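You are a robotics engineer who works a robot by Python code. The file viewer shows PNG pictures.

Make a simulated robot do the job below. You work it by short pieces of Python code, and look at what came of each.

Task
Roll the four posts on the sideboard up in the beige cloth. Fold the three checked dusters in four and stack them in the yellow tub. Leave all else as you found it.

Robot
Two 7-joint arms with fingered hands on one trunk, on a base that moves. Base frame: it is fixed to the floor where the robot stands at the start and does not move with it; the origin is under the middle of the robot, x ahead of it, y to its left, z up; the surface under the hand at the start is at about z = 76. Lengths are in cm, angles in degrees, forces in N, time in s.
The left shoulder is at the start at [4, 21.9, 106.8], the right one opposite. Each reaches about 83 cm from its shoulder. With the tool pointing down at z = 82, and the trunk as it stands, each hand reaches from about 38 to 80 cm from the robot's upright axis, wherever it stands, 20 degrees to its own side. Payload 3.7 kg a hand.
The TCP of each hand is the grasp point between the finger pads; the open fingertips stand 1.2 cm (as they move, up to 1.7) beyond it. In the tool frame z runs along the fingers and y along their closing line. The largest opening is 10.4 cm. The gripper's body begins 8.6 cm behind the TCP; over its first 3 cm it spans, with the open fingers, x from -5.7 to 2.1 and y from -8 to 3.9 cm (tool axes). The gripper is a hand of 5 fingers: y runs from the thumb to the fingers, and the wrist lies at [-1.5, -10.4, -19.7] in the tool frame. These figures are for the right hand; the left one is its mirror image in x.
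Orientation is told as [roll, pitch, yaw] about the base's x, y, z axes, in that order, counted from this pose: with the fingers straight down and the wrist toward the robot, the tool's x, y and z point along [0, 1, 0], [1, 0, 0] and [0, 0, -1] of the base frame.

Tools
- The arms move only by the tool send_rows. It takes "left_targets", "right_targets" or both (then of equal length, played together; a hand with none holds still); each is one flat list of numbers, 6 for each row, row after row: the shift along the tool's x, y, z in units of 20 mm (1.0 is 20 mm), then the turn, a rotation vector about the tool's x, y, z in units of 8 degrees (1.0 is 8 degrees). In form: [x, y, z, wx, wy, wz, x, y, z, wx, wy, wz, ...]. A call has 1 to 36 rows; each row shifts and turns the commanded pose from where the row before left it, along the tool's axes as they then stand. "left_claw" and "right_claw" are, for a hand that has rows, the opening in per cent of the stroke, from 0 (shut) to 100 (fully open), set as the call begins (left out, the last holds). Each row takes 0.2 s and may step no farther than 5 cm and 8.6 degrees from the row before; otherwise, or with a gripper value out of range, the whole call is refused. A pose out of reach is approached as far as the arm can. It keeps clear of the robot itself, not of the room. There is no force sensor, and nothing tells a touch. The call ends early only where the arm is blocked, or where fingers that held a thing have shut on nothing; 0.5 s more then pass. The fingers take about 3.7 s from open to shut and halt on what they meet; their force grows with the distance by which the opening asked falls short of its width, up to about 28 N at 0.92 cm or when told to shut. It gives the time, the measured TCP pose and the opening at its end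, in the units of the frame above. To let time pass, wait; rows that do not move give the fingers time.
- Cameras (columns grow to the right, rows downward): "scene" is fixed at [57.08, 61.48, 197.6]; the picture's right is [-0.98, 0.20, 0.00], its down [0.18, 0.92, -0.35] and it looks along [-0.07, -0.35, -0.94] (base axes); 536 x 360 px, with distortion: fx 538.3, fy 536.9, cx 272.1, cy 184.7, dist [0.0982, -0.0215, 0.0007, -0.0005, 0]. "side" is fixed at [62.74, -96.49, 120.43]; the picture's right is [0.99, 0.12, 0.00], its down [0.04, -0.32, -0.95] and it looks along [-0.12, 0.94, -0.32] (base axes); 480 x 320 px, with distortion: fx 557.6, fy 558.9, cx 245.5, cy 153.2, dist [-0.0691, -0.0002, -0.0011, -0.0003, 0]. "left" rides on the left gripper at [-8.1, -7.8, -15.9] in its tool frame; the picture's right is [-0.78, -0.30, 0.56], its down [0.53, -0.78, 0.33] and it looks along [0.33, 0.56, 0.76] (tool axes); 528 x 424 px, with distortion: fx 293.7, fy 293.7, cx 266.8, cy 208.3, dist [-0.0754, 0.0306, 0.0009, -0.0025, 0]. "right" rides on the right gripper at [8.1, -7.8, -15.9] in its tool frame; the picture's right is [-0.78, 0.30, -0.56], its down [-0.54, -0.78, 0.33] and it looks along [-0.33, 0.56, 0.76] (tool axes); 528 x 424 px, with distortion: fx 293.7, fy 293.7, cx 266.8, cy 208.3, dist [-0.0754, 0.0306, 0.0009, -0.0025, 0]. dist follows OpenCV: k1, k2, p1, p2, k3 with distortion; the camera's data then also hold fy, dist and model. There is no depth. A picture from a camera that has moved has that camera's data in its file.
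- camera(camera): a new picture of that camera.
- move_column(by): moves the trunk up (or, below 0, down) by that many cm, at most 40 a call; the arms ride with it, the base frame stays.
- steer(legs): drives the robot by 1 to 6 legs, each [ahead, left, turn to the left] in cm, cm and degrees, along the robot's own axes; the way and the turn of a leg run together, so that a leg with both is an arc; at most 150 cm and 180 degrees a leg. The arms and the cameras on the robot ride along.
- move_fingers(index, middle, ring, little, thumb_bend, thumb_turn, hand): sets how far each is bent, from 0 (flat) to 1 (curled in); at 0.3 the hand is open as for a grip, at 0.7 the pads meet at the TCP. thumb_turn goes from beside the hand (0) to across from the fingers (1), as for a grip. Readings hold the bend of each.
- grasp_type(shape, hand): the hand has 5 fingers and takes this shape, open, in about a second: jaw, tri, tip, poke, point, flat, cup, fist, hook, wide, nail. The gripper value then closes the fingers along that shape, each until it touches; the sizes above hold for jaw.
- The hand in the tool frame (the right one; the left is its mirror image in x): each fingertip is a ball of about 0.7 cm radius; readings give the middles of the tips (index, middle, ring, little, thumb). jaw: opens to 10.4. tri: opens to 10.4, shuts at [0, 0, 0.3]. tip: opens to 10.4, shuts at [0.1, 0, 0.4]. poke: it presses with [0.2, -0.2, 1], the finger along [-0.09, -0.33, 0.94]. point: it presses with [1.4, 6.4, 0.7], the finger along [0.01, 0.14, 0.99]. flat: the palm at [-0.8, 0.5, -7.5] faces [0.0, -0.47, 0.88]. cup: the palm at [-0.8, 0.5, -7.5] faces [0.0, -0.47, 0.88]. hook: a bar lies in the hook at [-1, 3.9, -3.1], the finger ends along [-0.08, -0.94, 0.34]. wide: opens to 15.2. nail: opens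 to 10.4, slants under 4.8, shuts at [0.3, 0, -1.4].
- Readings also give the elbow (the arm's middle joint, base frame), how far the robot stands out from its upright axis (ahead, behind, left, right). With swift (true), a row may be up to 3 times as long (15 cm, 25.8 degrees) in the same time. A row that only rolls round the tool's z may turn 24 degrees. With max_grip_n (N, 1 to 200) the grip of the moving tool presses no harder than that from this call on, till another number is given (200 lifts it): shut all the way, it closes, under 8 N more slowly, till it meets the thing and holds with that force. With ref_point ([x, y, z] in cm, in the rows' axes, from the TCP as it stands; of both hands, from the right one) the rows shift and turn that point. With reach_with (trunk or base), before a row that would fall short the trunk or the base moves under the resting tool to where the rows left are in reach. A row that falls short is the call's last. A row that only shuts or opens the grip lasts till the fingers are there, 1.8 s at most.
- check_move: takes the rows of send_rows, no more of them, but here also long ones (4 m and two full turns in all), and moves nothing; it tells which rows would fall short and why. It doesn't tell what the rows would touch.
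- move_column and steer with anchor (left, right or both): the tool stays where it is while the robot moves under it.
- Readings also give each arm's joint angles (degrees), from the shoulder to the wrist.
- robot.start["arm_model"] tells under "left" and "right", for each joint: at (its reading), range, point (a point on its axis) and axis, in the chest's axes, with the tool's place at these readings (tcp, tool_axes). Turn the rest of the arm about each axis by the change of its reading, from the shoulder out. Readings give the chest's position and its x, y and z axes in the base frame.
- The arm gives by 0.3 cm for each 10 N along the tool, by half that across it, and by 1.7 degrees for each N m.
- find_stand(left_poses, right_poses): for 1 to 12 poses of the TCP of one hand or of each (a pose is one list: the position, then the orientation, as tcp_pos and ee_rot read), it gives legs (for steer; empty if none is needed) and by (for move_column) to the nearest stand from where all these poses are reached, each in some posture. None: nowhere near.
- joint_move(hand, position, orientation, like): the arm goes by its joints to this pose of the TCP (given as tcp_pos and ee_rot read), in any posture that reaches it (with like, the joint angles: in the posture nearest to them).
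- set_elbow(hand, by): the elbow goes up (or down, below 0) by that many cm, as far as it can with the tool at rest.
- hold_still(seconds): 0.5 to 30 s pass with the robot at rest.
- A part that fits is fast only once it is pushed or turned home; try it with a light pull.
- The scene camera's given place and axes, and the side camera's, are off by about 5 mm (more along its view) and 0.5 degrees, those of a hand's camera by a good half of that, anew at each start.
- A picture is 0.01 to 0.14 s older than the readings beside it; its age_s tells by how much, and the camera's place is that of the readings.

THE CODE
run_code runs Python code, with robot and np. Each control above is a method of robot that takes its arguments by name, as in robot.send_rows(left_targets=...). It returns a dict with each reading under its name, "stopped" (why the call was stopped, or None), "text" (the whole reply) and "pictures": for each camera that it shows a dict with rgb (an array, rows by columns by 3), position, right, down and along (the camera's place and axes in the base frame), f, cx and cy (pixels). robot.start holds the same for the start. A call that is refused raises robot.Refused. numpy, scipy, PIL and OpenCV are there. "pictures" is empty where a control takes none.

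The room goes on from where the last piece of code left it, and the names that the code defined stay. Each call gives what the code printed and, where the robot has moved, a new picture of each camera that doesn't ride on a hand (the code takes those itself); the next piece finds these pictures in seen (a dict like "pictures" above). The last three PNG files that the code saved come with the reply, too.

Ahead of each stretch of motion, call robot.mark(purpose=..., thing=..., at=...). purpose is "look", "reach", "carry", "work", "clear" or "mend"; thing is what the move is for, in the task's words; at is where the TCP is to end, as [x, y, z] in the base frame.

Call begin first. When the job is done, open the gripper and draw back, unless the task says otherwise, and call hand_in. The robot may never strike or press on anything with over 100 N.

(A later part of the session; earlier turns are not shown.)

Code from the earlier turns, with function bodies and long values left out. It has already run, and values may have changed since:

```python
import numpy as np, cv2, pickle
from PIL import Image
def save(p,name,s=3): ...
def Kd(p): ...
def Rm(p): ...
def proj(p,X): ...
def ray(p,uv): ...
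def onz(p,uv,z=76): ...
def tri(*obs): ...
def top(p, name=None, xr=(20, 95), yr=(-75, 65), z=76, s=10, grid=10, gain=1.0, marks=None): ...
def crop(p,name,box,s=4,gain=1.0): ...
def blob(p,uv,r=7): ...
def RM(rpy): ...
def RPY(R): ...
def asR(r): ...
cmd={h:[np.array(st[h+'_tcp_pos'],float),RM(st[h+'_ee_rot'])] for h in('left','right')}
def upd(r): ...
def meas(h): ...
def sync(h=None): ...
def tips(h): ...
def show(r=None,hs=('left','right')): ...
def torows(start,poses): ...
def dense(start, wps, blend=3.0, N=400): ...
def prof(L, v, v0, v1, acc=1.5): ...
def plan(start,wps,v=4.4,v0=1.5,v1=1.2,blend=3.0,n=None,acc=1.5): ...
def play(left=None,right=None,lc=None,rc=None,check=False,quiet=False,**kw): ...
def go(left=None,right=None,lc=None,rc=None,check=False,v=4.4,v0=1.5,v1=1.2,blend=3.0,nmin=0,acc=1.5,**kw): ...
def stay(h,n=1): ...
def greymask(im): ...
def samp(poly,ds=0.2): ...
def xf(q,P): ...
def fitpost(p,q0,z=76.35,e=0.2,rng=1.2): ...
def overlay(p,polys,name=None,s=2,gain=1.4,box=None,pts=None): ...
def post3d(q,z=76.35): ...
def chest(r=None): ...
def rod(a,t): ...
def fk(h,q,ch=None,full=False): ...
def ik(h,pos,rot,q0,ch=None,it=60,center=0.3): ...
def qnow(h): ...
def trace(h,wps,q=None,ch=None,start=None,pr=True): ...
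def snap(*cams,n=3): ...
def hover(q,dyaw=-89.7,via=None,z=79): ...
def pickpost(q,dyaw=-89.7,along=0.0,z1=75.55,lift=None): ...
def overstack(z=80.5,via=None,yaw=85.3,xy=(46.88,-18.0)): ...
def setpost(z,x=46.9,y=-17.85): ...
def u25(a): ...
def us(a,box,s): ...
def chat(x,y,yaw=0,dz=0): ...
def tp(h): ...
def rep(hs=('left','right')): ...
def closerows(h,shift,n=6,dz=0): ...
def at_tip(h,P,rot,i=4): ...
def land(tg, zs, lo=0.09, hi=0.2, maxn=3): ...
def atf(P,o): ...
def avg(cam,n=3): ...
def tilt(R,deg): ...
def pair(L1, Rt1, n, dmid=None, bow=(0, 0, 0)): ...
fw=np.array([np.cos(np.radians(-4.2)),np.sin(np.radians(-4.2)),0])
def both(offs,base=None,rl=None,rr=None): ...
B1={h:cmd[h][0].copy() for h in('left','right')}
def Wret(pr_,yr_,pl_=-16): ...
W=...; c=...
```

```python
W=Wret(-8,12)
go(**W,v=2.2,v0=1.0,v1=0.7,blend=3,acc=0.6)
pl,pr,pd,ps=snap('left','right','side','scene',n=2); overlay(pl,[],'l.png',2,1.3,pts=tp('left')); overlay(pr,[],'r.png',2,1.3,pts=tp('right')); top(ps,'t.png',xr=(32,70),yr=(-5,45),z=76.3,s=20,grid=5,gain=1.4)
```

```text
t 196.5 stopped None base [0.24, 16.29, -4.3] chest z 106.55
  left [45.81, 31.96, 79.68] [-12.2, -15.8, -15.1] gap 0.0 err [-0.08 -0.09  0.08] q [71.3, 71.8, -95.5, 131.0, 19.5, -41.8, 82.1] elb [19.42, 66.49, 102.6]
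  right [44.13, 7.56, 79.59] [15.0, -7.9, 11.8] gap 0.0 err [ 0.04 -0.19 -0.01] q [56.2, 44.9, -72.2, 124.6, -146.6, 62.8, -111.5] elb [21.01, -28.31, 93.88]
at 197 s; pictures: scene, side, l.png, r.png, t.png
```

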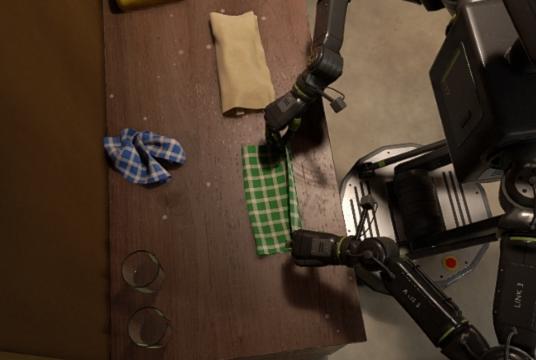

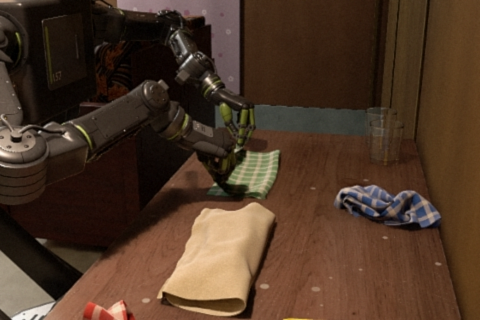

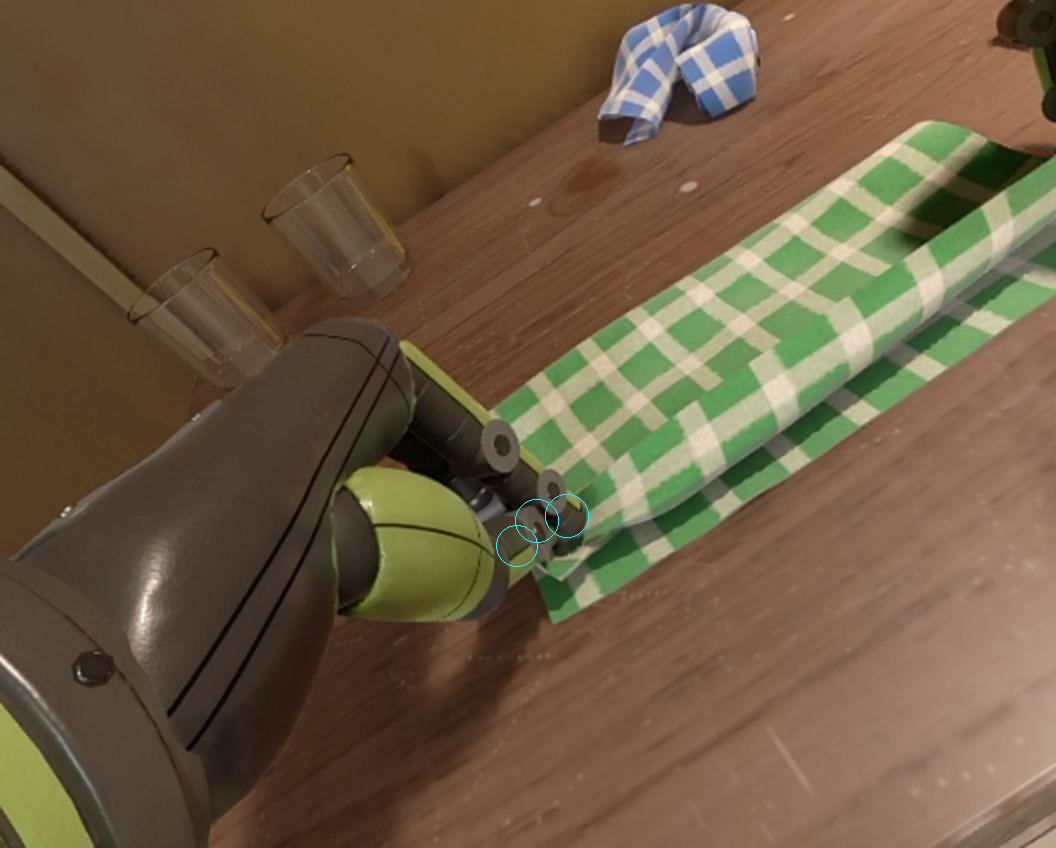

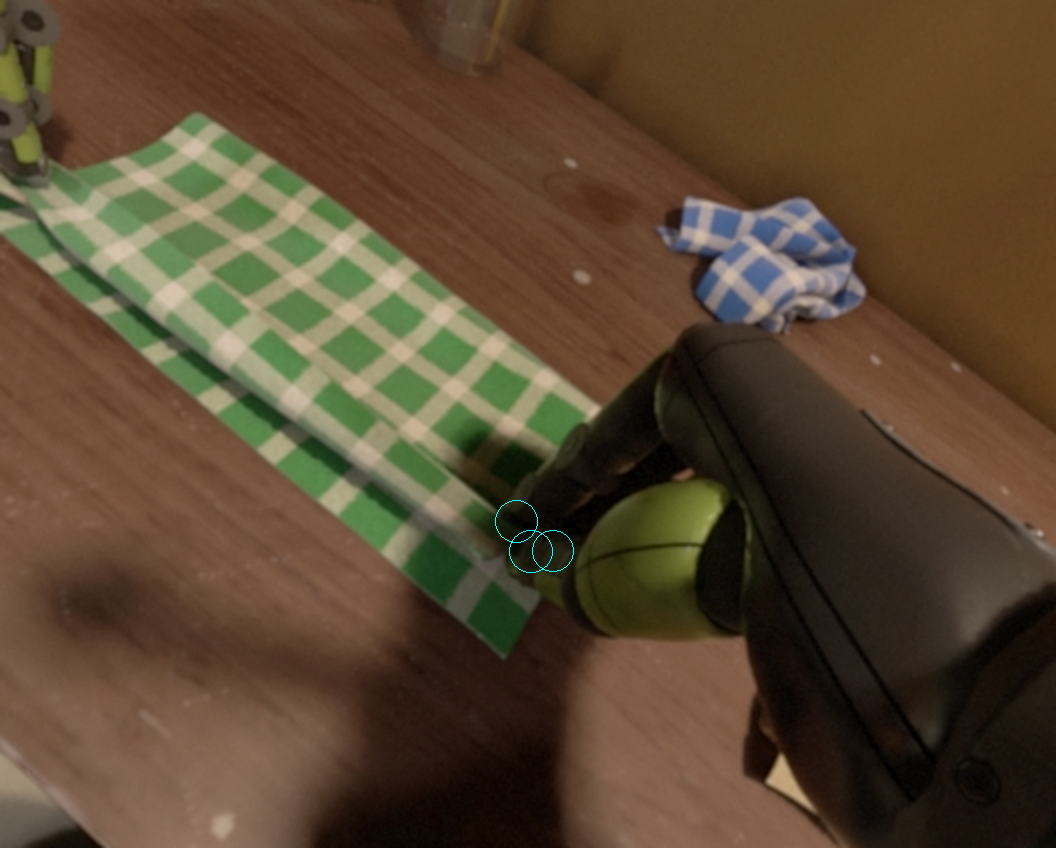

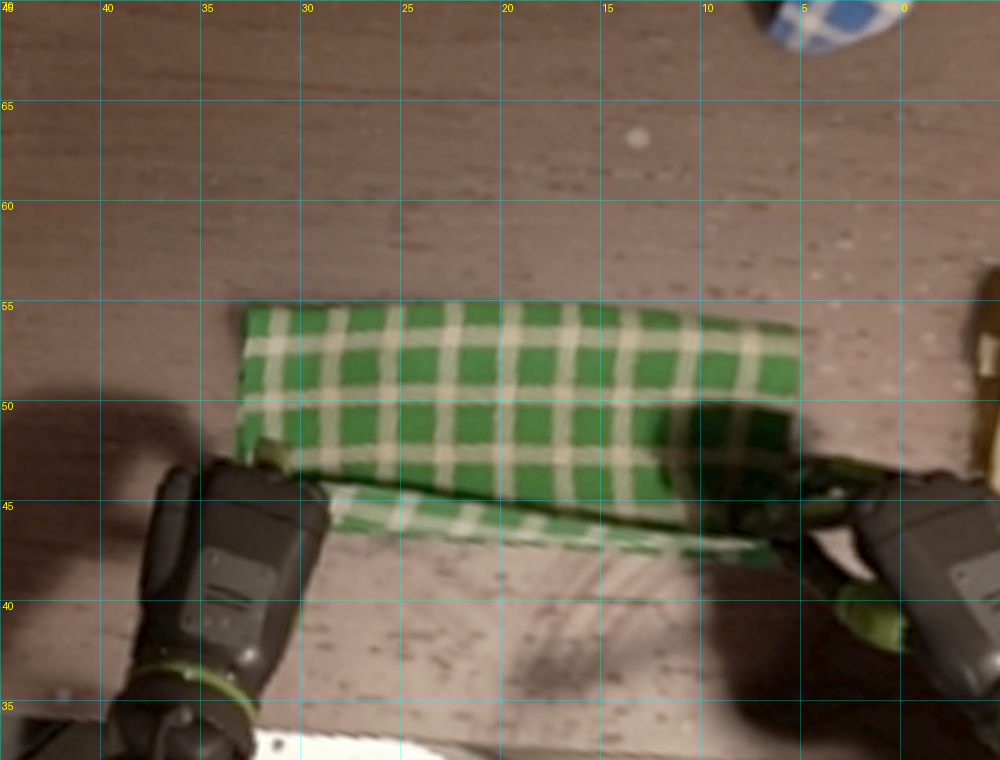

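```python
robot.mark(purpose='mend',thing='green duster',at=[43.8,7.6,78.2])
W=both([(4.5,83),(8.5,85),(6.3,82),(3.6,79.6),(1.7,78.3)],B1)
W['left']=[(p,r) for (p,_),r in zip(W['left'],([-8,-12,-30],[0,-10,-52],[4,-10,-66],[8,-10,-78],[10,-10,-84]))]
W['right']=[(p,r) for (p,_),r in zip(W['right'],([15,-8,12],[14,-8,12],[12,-8,12],[10,-8,12],[8,-8,12]))]
W['right'][-1]=(W['right'][-1][0]-[0,0.2,0.1],W['right'][-1][1])
trace('left',W['left']); c=go(**W,check=True,v=2.0,blend=1.5)
```

```text
left [48.4 31.9 83. ] [ -8. -12. -30.] q [ 68.  69. -78. 122.  57. -40.  39.] err 0.0 elb [ 20.  66. 102.] wr [ 38.  43. 100.]
left [52.4 31.6 85. ] [  0. -10. -52.] q [ 66.  61. -67. 107.  84. -48.  -6.] err 0.0 elb [ 24.  63. 101.] wr [ 45.  43. 103.]
left [50.2 31.7 82. ] [  4. -10. -66.] q [ 56.  61. -60. 106.  91. -49. -28.] err 0.0 elb [23. 64. 98.] wr [ 45.  44. 100.]
left [47.5 31.9 79.6] [  8. -10. -78.] q [ 46.  61. -52. 108.  95. -52. -44.] err 0.0 elb [21. 64. 96.] wr [43. 45. 97.]
left [45.6 32.1 78.3] [ 10. -10. -84.] q [ 39.  62. -47. 109.  96. -53. -52.] err 0.0 elb [20. 64. 95.] wr [42. 46. 96.]
every row is in reach
left fingertips at the last pose, as now bent (base frame): [[44.7, 31.9, 77.8], [46.6, 32.4, 78.1], [46.8, 33.9, 85.1], [47.8, 34.1, 85.7], [45.5, 31.9, 78.3]]
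right fingertips at the last pose, as now bent (base frame): [[44.2, 7.9, 77.9], [44.4, 6.2, 77.6], [43.2, 3.8, 84.1], [43.4, 2.6, 84.5], [43.7, 7.0, 77.8]]
at 197 s; pictures: scene, side
```

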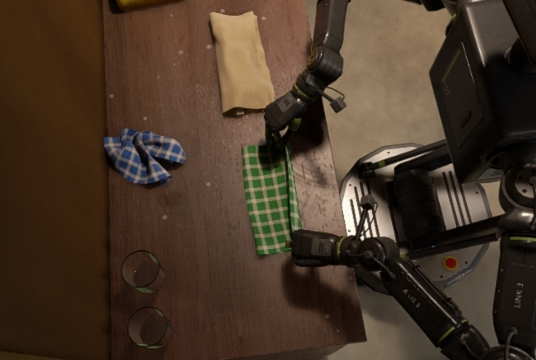

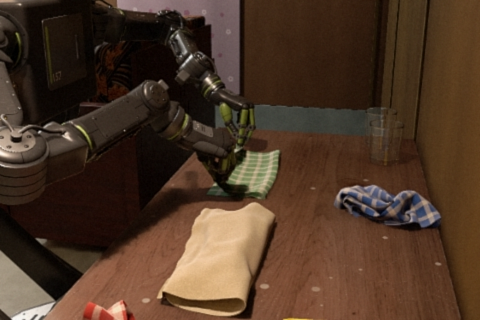

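```python
W=both([(6,85),(12.2,88.8),(9.0,84.8),(5.8,81.5),(3.4,79.3),(1.7,78.3)],B1)
W['left']=[(p+fw*0.4*(i>0),r) for i,((p,_),r) in enumerate(zip(W['left'],([-8,-12,-30],[0,-10,-52],[4,-10,-66],[8,-10,-78],[10,-10,-84],[10,-10,-84])))]
W['right']=[(p-[0,0.1,0.1],r) for (p,_),r in zip(W['right'],([15,-6,10],[14,-5,10],[12,-8,12],[10,-8,12],[8,-8,12],[8,-8,12]))]
W1={h:W[h][:2] for h in W}; W2={h:W[h][2:] for h in W}
go(**W1,v=2.8,v0=1.0,v1=1.0,blend=2,acc=0.9)
go(**W2,v=2.0,v0=1.0,v1=0.6,blend=2,acc=0.6)
pl,pr,pd,ps=snap('left','right','side','scene',n=2); overlay(pl,[],'l.png',2,1.3,pts=tp('left')); overlay(pr,[],'r.png',2,1.3,pts=tp('right')); top(ps,'t.png',xr=(32,70),yr=(-5,45),z=76.6,s=20,grid=5,gain=1.4)
```

```text
t 199.0 stopped None base [0.24, 16.29, -4.3] chest z 106.89
  left [56.44, 31.24, 88.85] [-0.1, -10.3, -52.0] gap 0.0 err [-0.03 -0.04  0.05] q [94.3, 57.5, -96.4, 97.8, 100.4, -40.1, -11.6] elb [26.71, 62.09, 108.11]
  right [54.32, 6.75, 88.68] [13.9, -4.9, 9.8] gap 0.0 err [ 0.05 -0.16 -0.02] q [72.5, 35.8, -67.5, 103.6, -125.6, 67.6, -125.0] elb [27.01, -24.8, 99.59]
t 202.2 stopped None base [0.24, 16.29, -4.3] chest z 106.5
  left [46.01, 31.99, 78.28] [10.0, -10.2, -84.0] gap 0.0 err [ 0.02 -0.06 -0.02] q [77.0, 67.0, -94.3, 109.1, 112.5, -35.7, -58.5] elb [22.1, 65.21, 103.19]
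  right [43.78, 7.52, 78.22] [8.0, -7.8, 12.2] gap 0.0 err [-0.02 -0.16  0.02] q [56.9, 41.6, -75.3, 125.1, -152.0, 70.1, -111.2] elb [22.2, -26.99, 93.28]
at 202 s; pictures: scene, side, l.png, r.png, t.png
```

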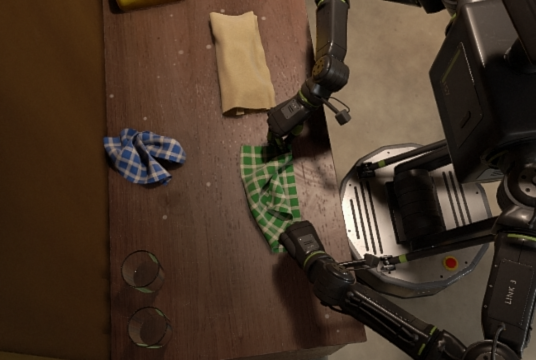

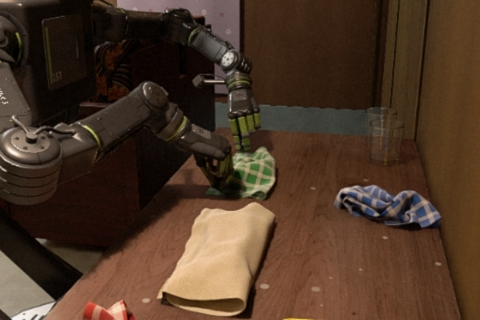

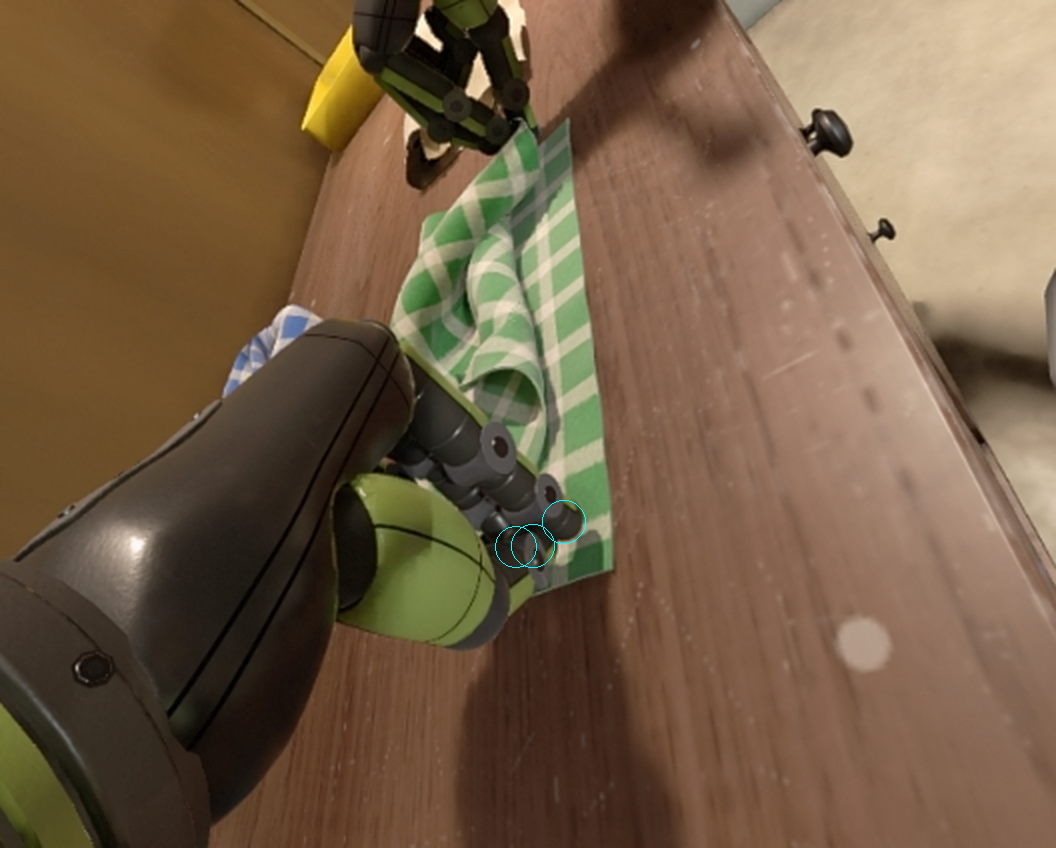

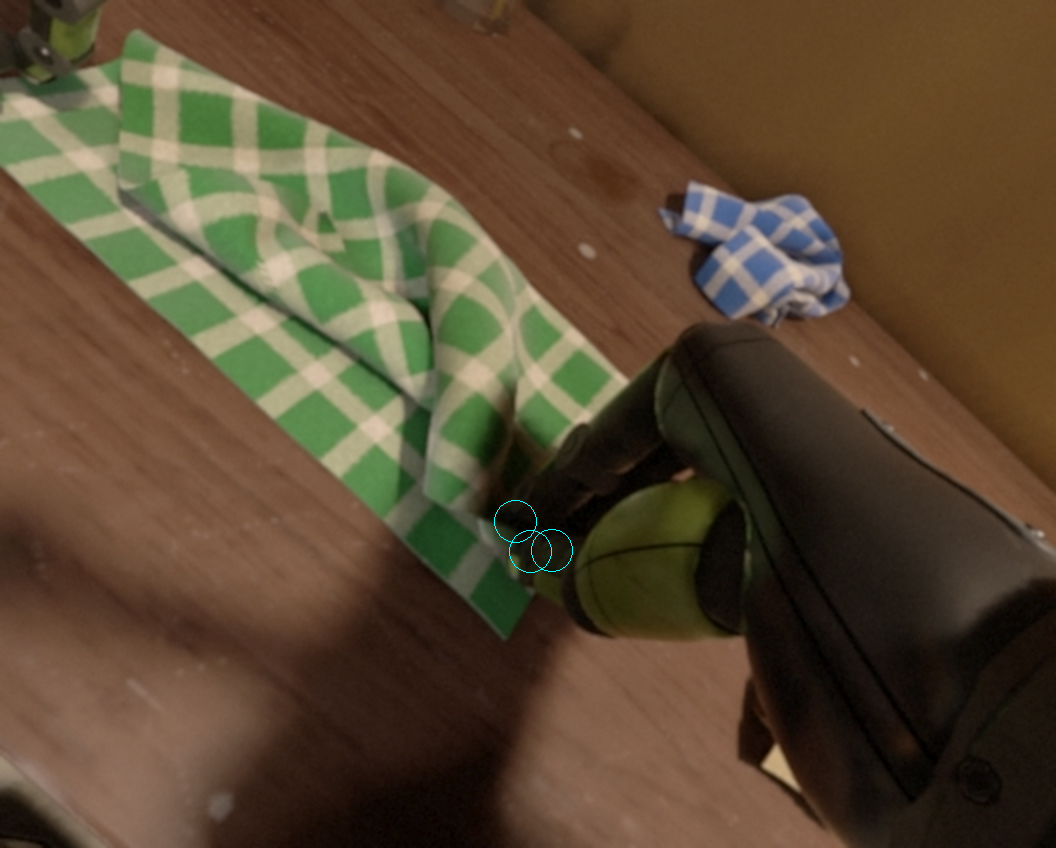

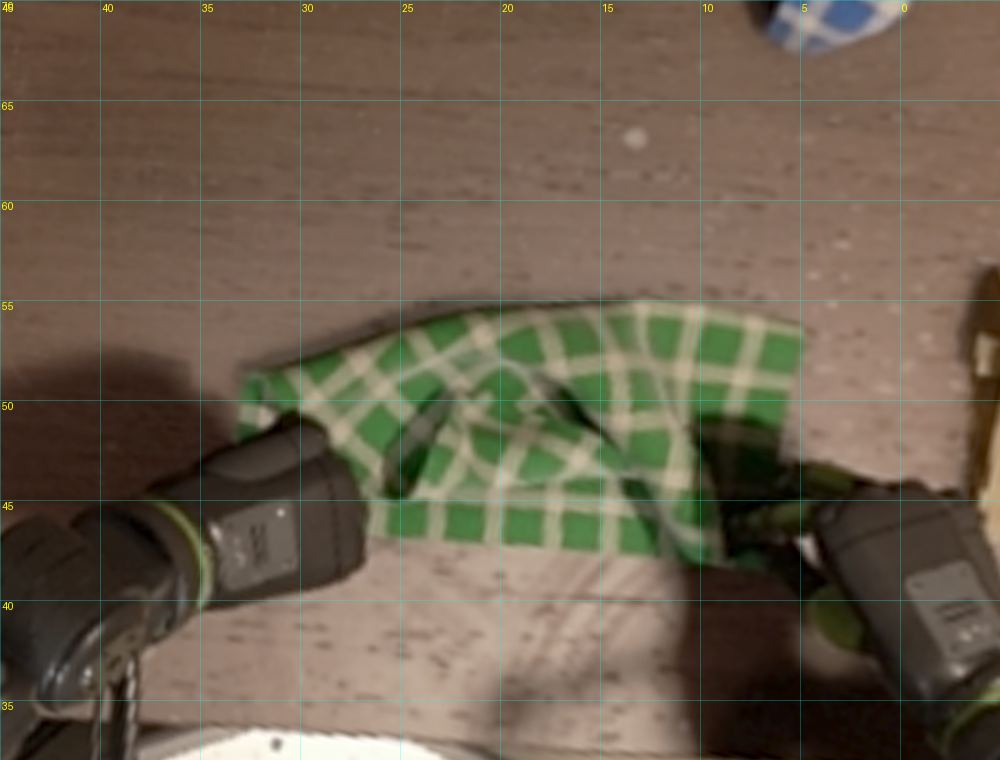

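```python
rep(); pl,pr,pd,ps=snap('left','right','side','scene',n=3)
crop(pl,'l.png',(170,40,330,310),4.5,1.3); crop(pr,'r.png',(0,0,320,330),3.6,1.3); 
I=Image.new('RGB',(1500,900)); I.paste(crop(ps,None,(232,138,312,258),7.5,1.4),(0,0)); I.paste(crop(pd,None,(200,130,290,210),10,1.4),(600,0)); I.save('t.png')
```

```text
left tips [[-0.85, -0.07, 0.34], [1.24, 0.15, 0.51], [0.36, -0.37, 0.0]] world z [77.79 78.02 78.28]
    right tips [[0.42, 0.45, 0.39], [-1.25, 0.22, 0.37], [-0.42, -0.25, 0.3]] world z [77.96 77.71 77.83]
at 202 s; pictures: l.png, r.png, t.png
```

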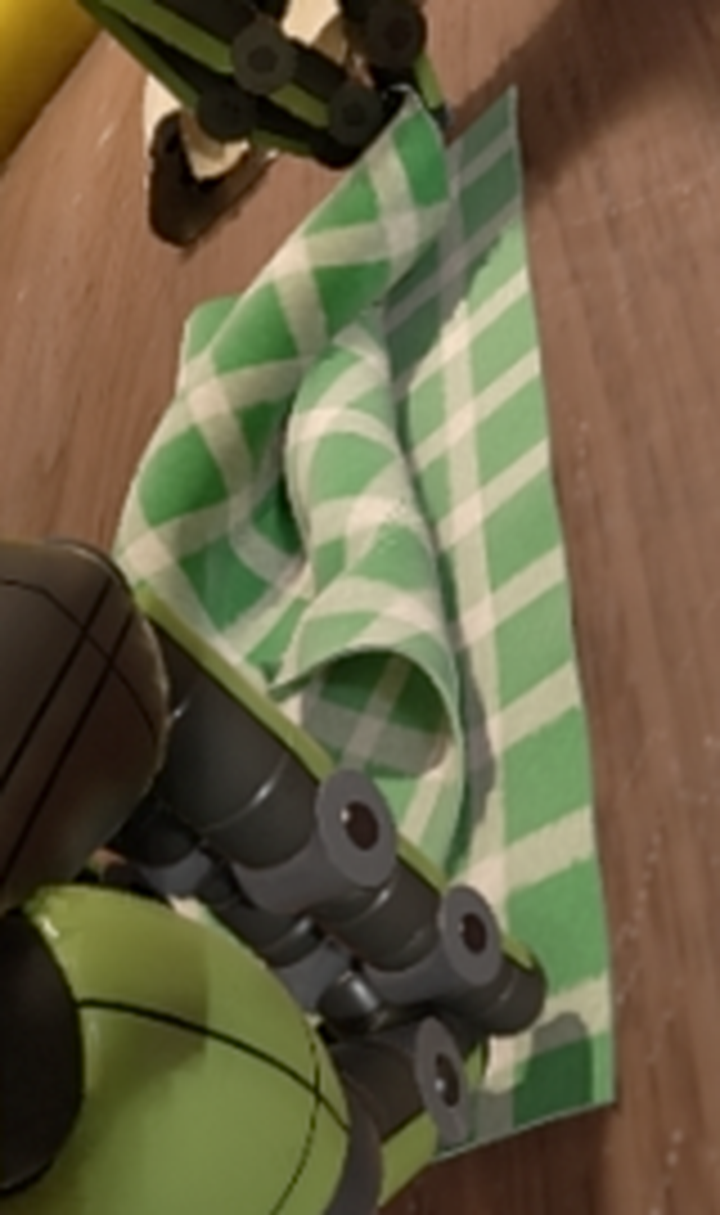

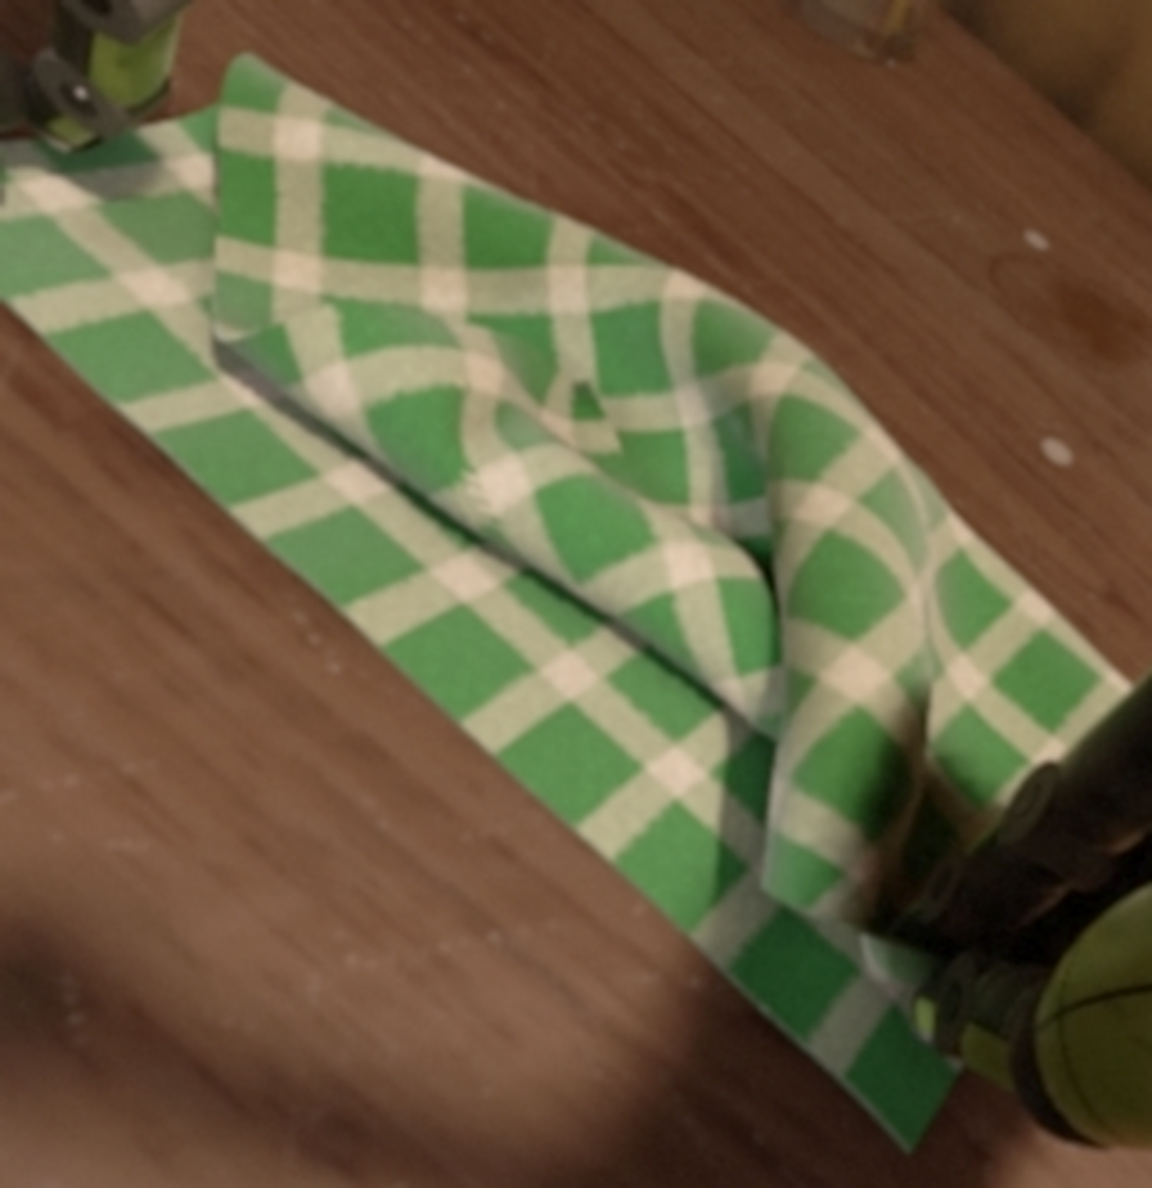

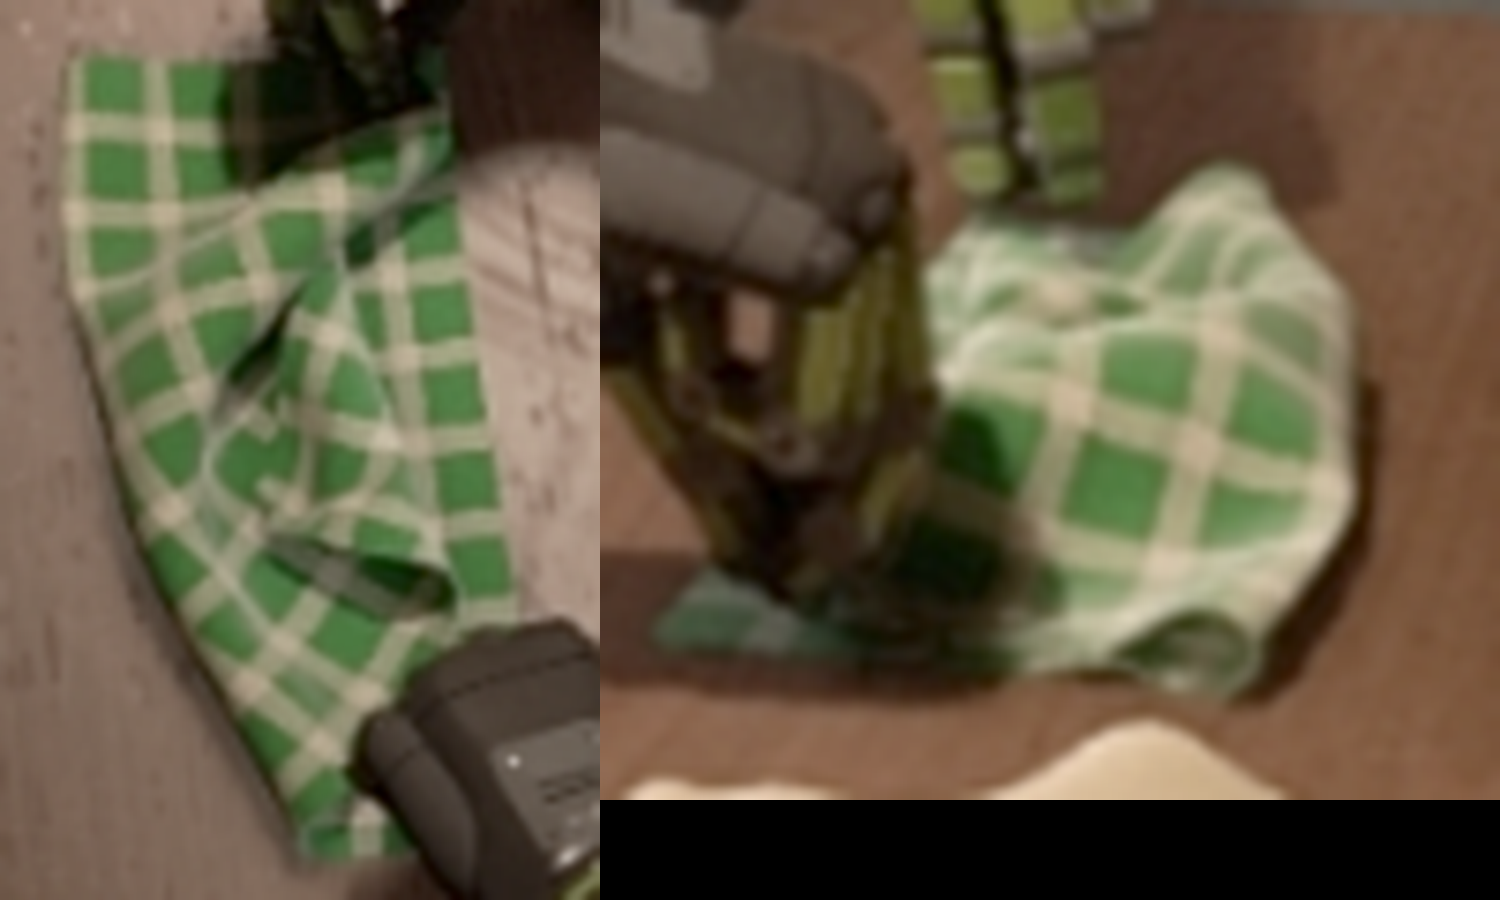

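```python
robot.mark(purpose='mend',thing='green duster',at=[51,15,114])
W=dict(left=[([46.3,34,83],[5,-8,-75]),([47,39,92],[-50,0,-5])],right=[([46.5,10,88],[5,-4,8]),([51,15,114],[0,0,0])])
trace('left',W['left']);trace('right',W['right'])
c=go(**W,check=True)
if 'every row' in c['text']:
    go(**W,v=3.0,v0=0.8,v1=0.6,acc=0.6,lc=35)
    upd(robot.hold_still(seconds=1.0))
    pl,pr,pd,ps=snap('left','right','side','scene',n=1); overlay(pl,[],'l.png',2,1.3,pts=tp('left')); overlay(pr,[],'r.png',2,1.3,pts=tp('right')); crop(pd,'s.png',(120,0,360,220),4,1.3); rep()
```

```text
left [46.3 34.  83. ] [  5.  -8. -75.] q [ 67.  69. -72. 110. 104. -49. -41.] err 0.0 elb [ 20.  66. 102.] wr [ 43.  47. 101.]
left [47 39 92] [-50.   0.  -5.] q [ 39.  86. -43. 113. 117. -34.  26.] err 0.0 elb [ 12.  69. 105.] wr [ 38.  56. 104.]
right [46.5 10.  88. ] [ 5. -4.  8.] q [  96.   33.  -97.  119. -127.   71.  -96.] err 0.0 elb [ 29. -23. 109.] wr [ 35.   5. 107.]
right [ 51  15 114] [-0.  0. -0.] q [ 129.   10.  -93.   76.  -86.   85. -118.] err 0.0 elb [ 27. -11. 126.] wr [ 41.  13. 134.]
every row is in reach
left fingertips at the last pose, as now bent (base frame): [[46.8, 38.2, 92.4], [47.2, 39.3, 90.8], [46.9, 45.2, 94.0], [46.8, 46.4, 93.4], [46.6, 39.2, 91.8]]
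right fingertips at the last pose, as now bent (base frame): [[51.4, 15.2, 113.6], [51.2, 13.5, 113.6], [50.5, 12.3, 120.5], [50.5, 11.1, 121.0], [50.7, 14.4, 113.7]]
t 207.1 stopped None base [0.24, 16.29, -4.3] chest z 106.6
  left [46.96, 39.04, 92.08] [-50.0, -0.4, -5.2] gap 3.55 err [-0.04  0.04  0.08] q [88.1, 87.6, -93.8, 114.2, 120.8, -31.3, 23.5] elb [11.79, 69.2, 106.41]
  right [50.98, 14.84, 114.02] [-0.1, -0.1, 0.2] gap 0.0 err [-0.02 -0.16  0.02] q [116.8, 9.8, -74.6, 77.3, -101.9, 98.2, -118.7] elb [30.19, -11.51, 121.42]
    left tips [[-0.81, 2.5, 0.32], [0.89, 2.63, 0.4], [0.18, -2.6, 0.29]] world z [92.49 91.14 91.72]
    right tips [[0.42, 0.45, 0.39], [-1.25, 0.22, 0.37], [-0.42, -0.25, 0.3]] world z [113.61 113.63 113.7 ]
at 209 s; pictures: scene, side, l.png, r.png, s.png
```

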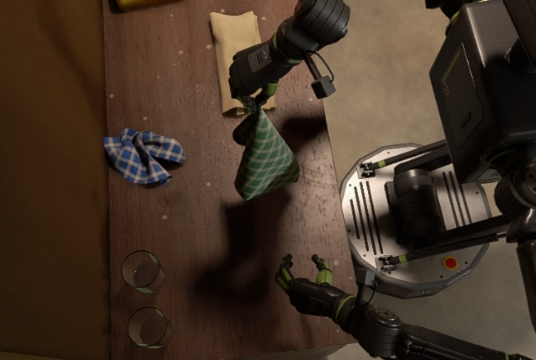

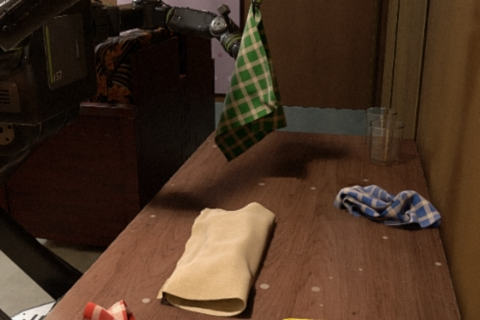

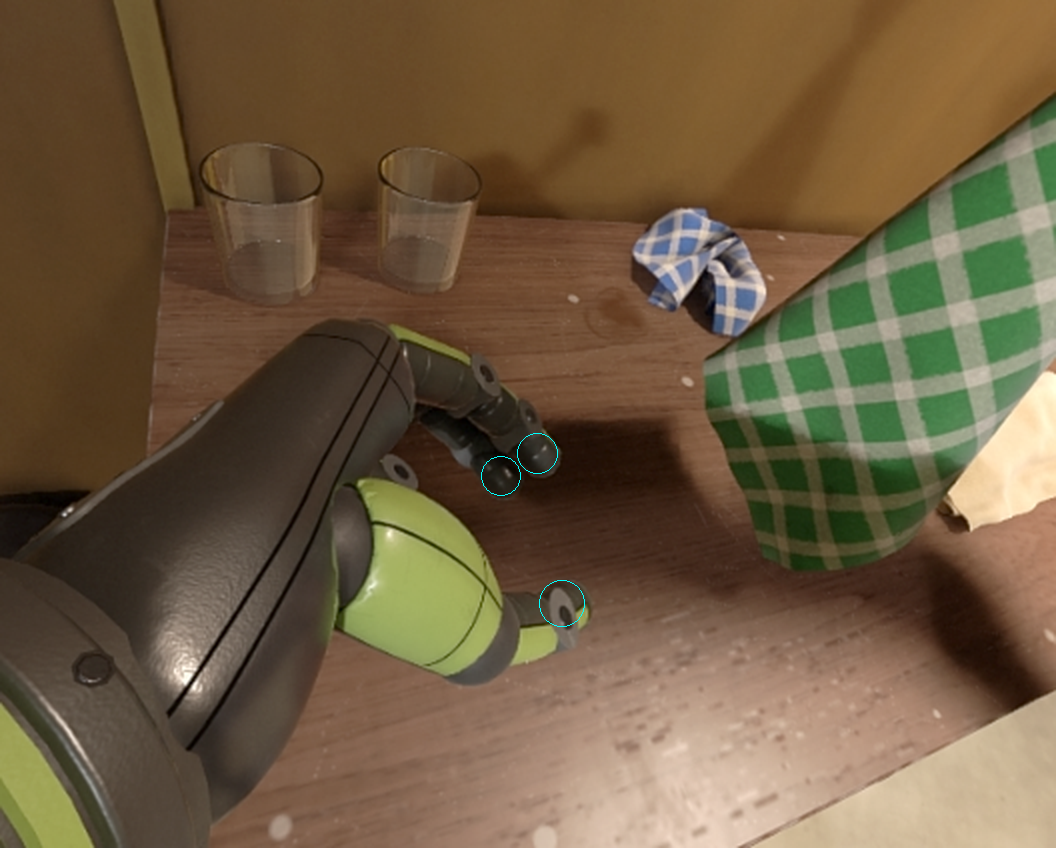

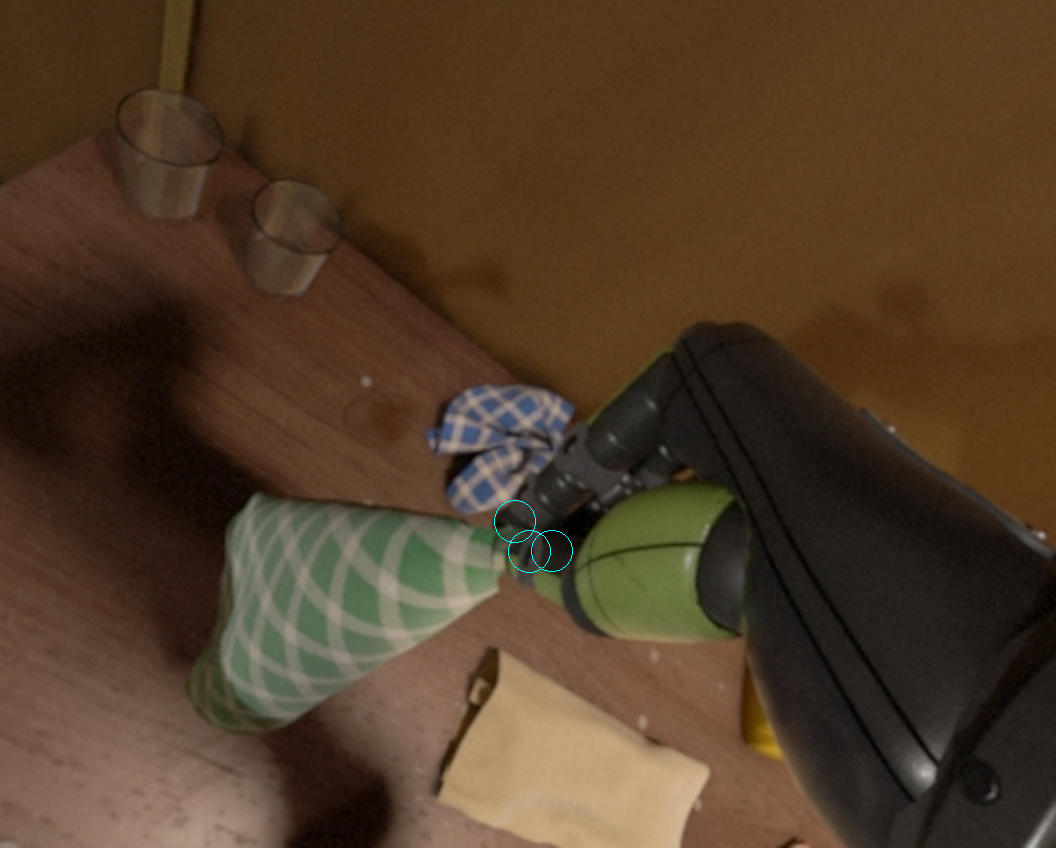

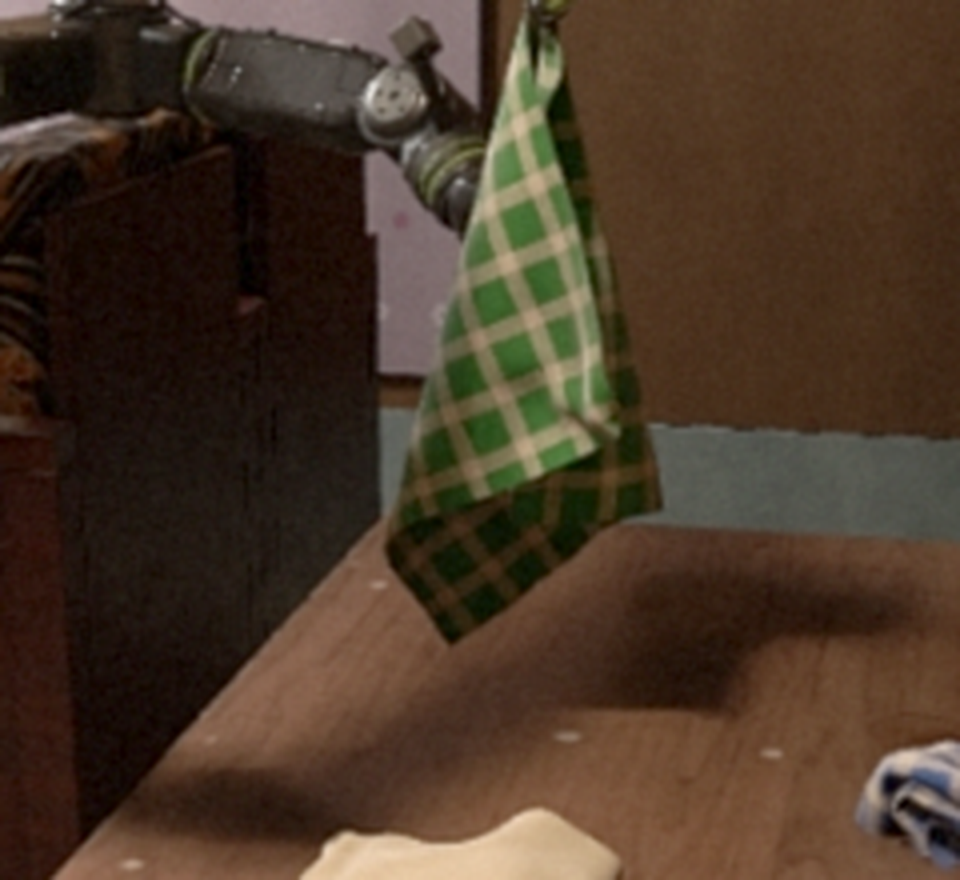

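```python
pl,pr,pd,ps=snap('left','right','side','scene',n=2)
crop(pl,'l.png',(330,120,470,300),6,1.4); 
I=Image.new('RGB',(1500,840)); I.paste(crop(pr,None,(80,230,200,370),6,1.4),(0,0)); I.paste(crop(ps,None,(225,100,305,205),8,1.5),(750,0)); I.save('t.png')
crop(pd,'s.png',(205,60,300,170),8,1.6)
```

```text
at 213 s; pictures: l.png, t.png, s.png
```

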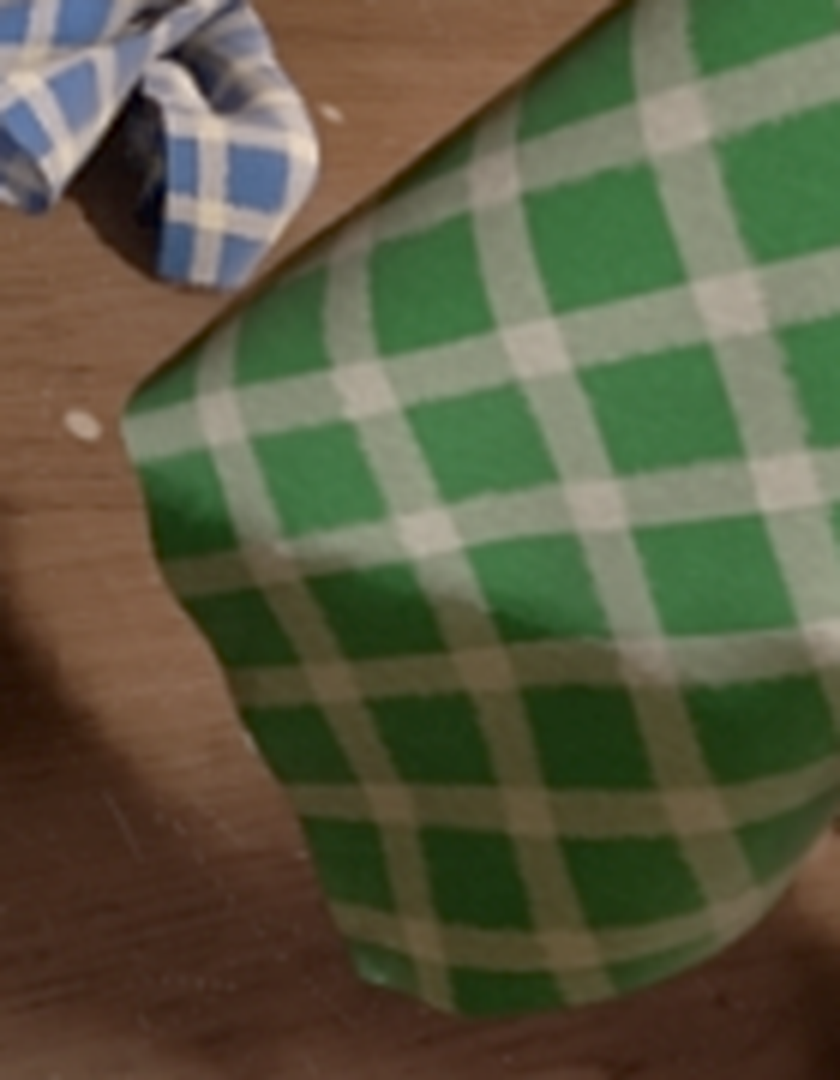

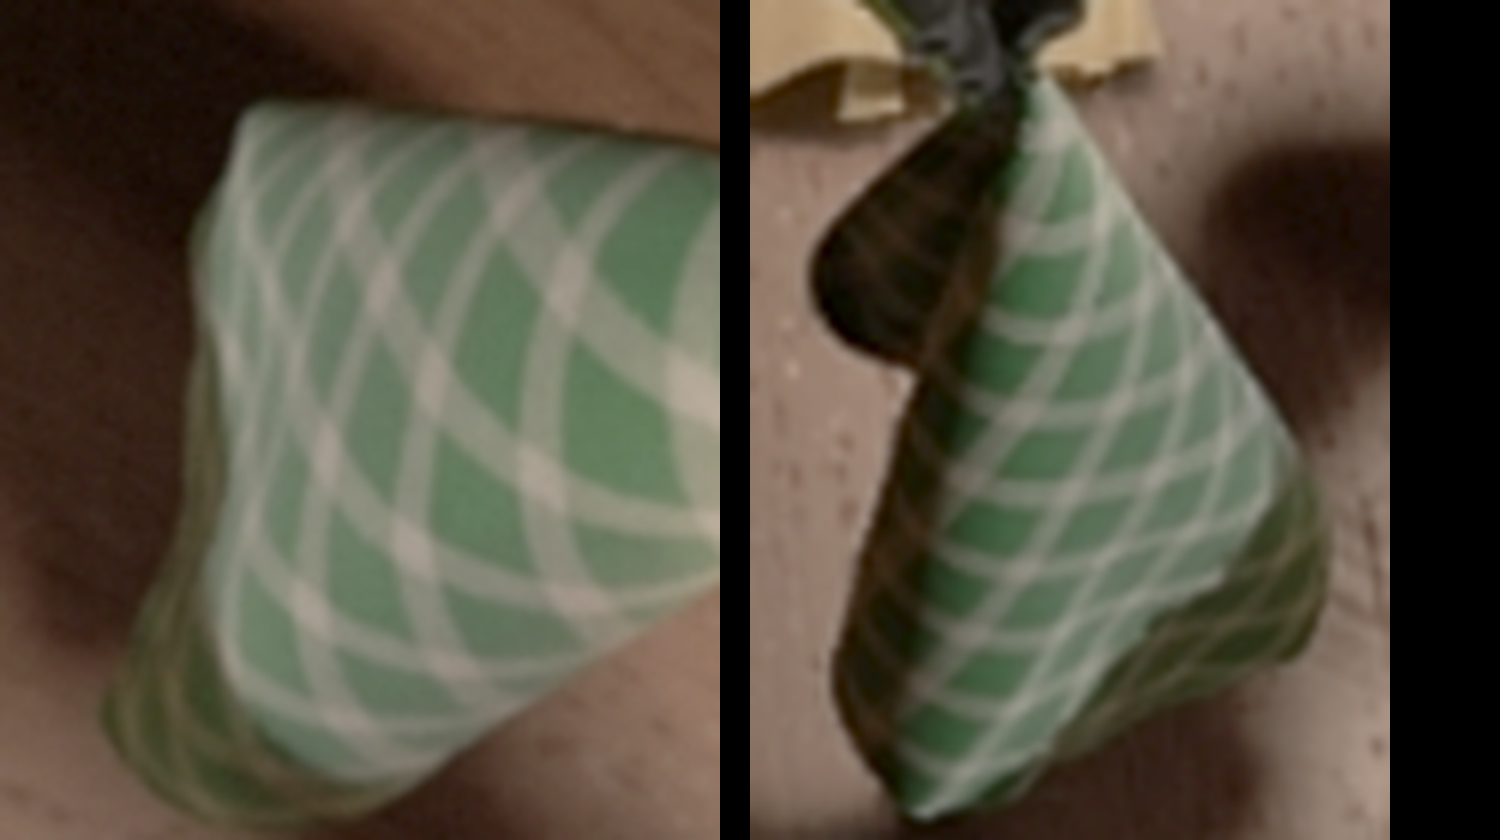

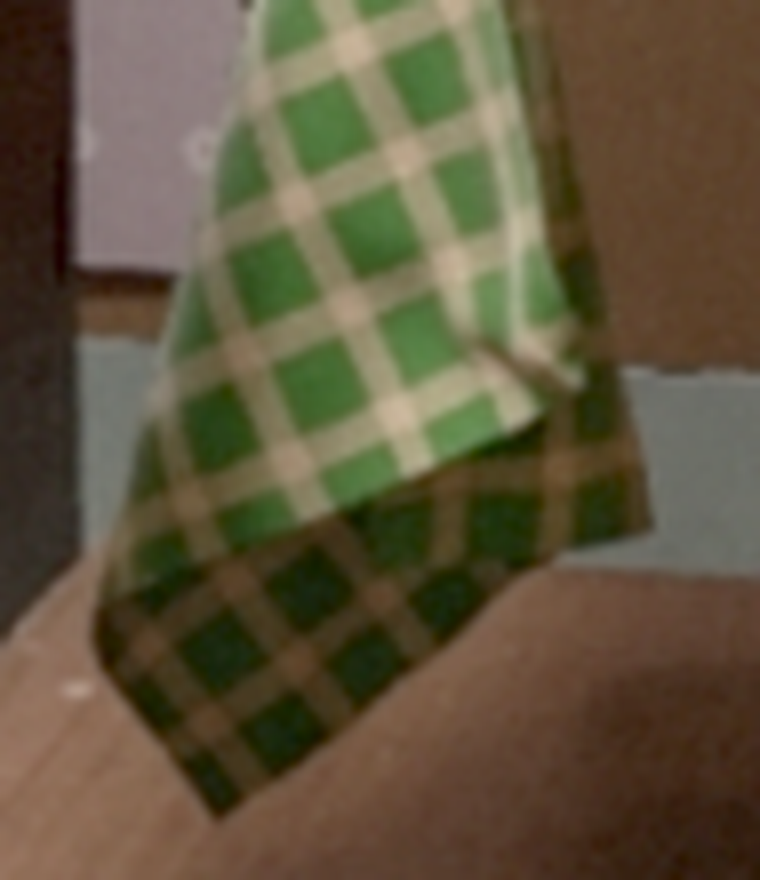

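```python
bl=(330,120);bs=(205,60);bc=(225,100);br=(80,230)
print('fold',tri((pl,us((125,415),bl,6)),(ps,us((165,815),bc,8)),(pr,us((255,105),br,6))))
print('bottom',tri((pl,us((365,975),bl,6)),(pd,us((220,820),bs,8))))
for uv in [(85,680),(62,280),(165,365),(100,340),(545,655),(578,550)]:
    print(uv)
    for z in (82,84,86,88,90):
        X=onz(ps,us(uv,bc,8),z); print('   ',X.round(1),((proj(pd,X)-bs+.5)*8).round())
```

```text
fold (array([55.63, 22.82, 86.85]), [0.06, 0.35, 0.36])
bottom (array([45.55, 18.19, 78.88]), [0.21, 0.21])
(85, 680)
    [56.8 16.8 82. ] [634. 745.]
    [56.8 17.6 84. ] [638. 665.]
    [56.8 18.4 86. ] [641. 585.]
    [56.8 19.1 88. ] [645. 505.]
    [56.8 19.9 90. ] [648. 426.]
(62, 280)
    [55.2  4.1 82. ] [539. 910.]
    [55.3  5.1 84. ] [544. 819.]
    [55.3  6.1 86. ] [550. 727.]
    [55.3  7.1 88. ] [556. 636.]
    [55.4  8.1 90. ] [562. 546.]
(165, 365)
    [52.7  7.5 82. ] [449. 859.]
    [52.8  8.4 84. ] [457. 770.]
    [52.9  9.3 86. ] [464. 683.]
    [53.  10.3 88. ] [472. 595.]
    [53.  11.2 90. ] [479. 508.]
(100, 340)
    [54.5  6.3 82. ] [515. 878.]
    [54.5  7.2 84. ] [521. 789.]
    [54.6  8.2 86. ] [527. 699.]
    [54.6  9.2 88. ] [533. 611.]
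    [54.6 10.1 90. ] [540. 523.]
(545, 655)
    [43.7 18.7 82. ] [162. 705.]
    [43.9 19.4 84. ] [174. 627.]
    [44.1 20.1 86. ] [185. 550.]
    [44.4 20.9 88. ] [197. 473.]
    [44.6 21.6 90. ] [209. 396.]
(578, 550)
    [42.  15.6 82. ] [ 84. 737.]
    [42.3 16.4 84. ] [ 98. 658.]
    [42.6 17.2 86. ] [111. 578.]
    [42.8 18.  88. ] [125. 499.]
    [43.1 18.8 90. ] [138. 420.]
at 213 s; pictures: none, as the robot has not moved
```

```python
robot.mark(purpose='mend',thing='green duster',at=[42,19.5,91])
W1=[([69.5,18.5,114],[0,-25,10])]
W2=[([66,18.8,111.3],[0,-22,10]),([59,19.2,107.8],[0,-16,10]),([50,19.5,99.5],[0,-8,10]),([42,19.5,91.5],[0,0,10])]
trace('right',W1+W2); c=go(right=W1+W2,check=True)
```

```text
right [ 69.5  18.5 114. ] [ -0. -25.  10.] q [ 116.   -1.  -97.   48. -106.   53. -134.] err 0.0 elb [ 31.  -5. 121.] wr [ 52.  14. 127.]
right [ 66.   18.8 111.3] [  0. -22.  10.] q [ 117.    4.  -98.   62. -109.   57. -125.] err 0.0 elb [ 31.  -8. 121.] wr [ 49.  14. 126.]
right [ 59.   19.2 107.8] [  0. -16.  10.] q [ 118.    9.  -97.   80. -109.   65. -115.] err 0.0 elb [ 30. -11. 121.] wr [ 44.  15. 124.]
right [50.  19.5 99.5] [-0. -8. 10.] q [ 116.   12.  -99.  100. -110.   71. -100.] err 0.0 elb [ 30. -13. 120.] wr [ 37.  16. 118.]
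right [42.  19.5 91.5] [ 0.  0. 10.] q [ 112.   11. -102.  113. -111.   74.  -87.] err 0.0 elb [ 31. -12. 118.] wr [ 32.  16. 111.]
every row is in reach
right fingertips at the last pose, as now bent (base frame): [[42.3, 19.7, 91.1], [42.4, 18.0, 91.1], [41.9, 16.7, 98.0], [42.1, 15.5, 98.5], [41.8, 18.8, 91.2]]
at 213 s; pictures: scene, side
```

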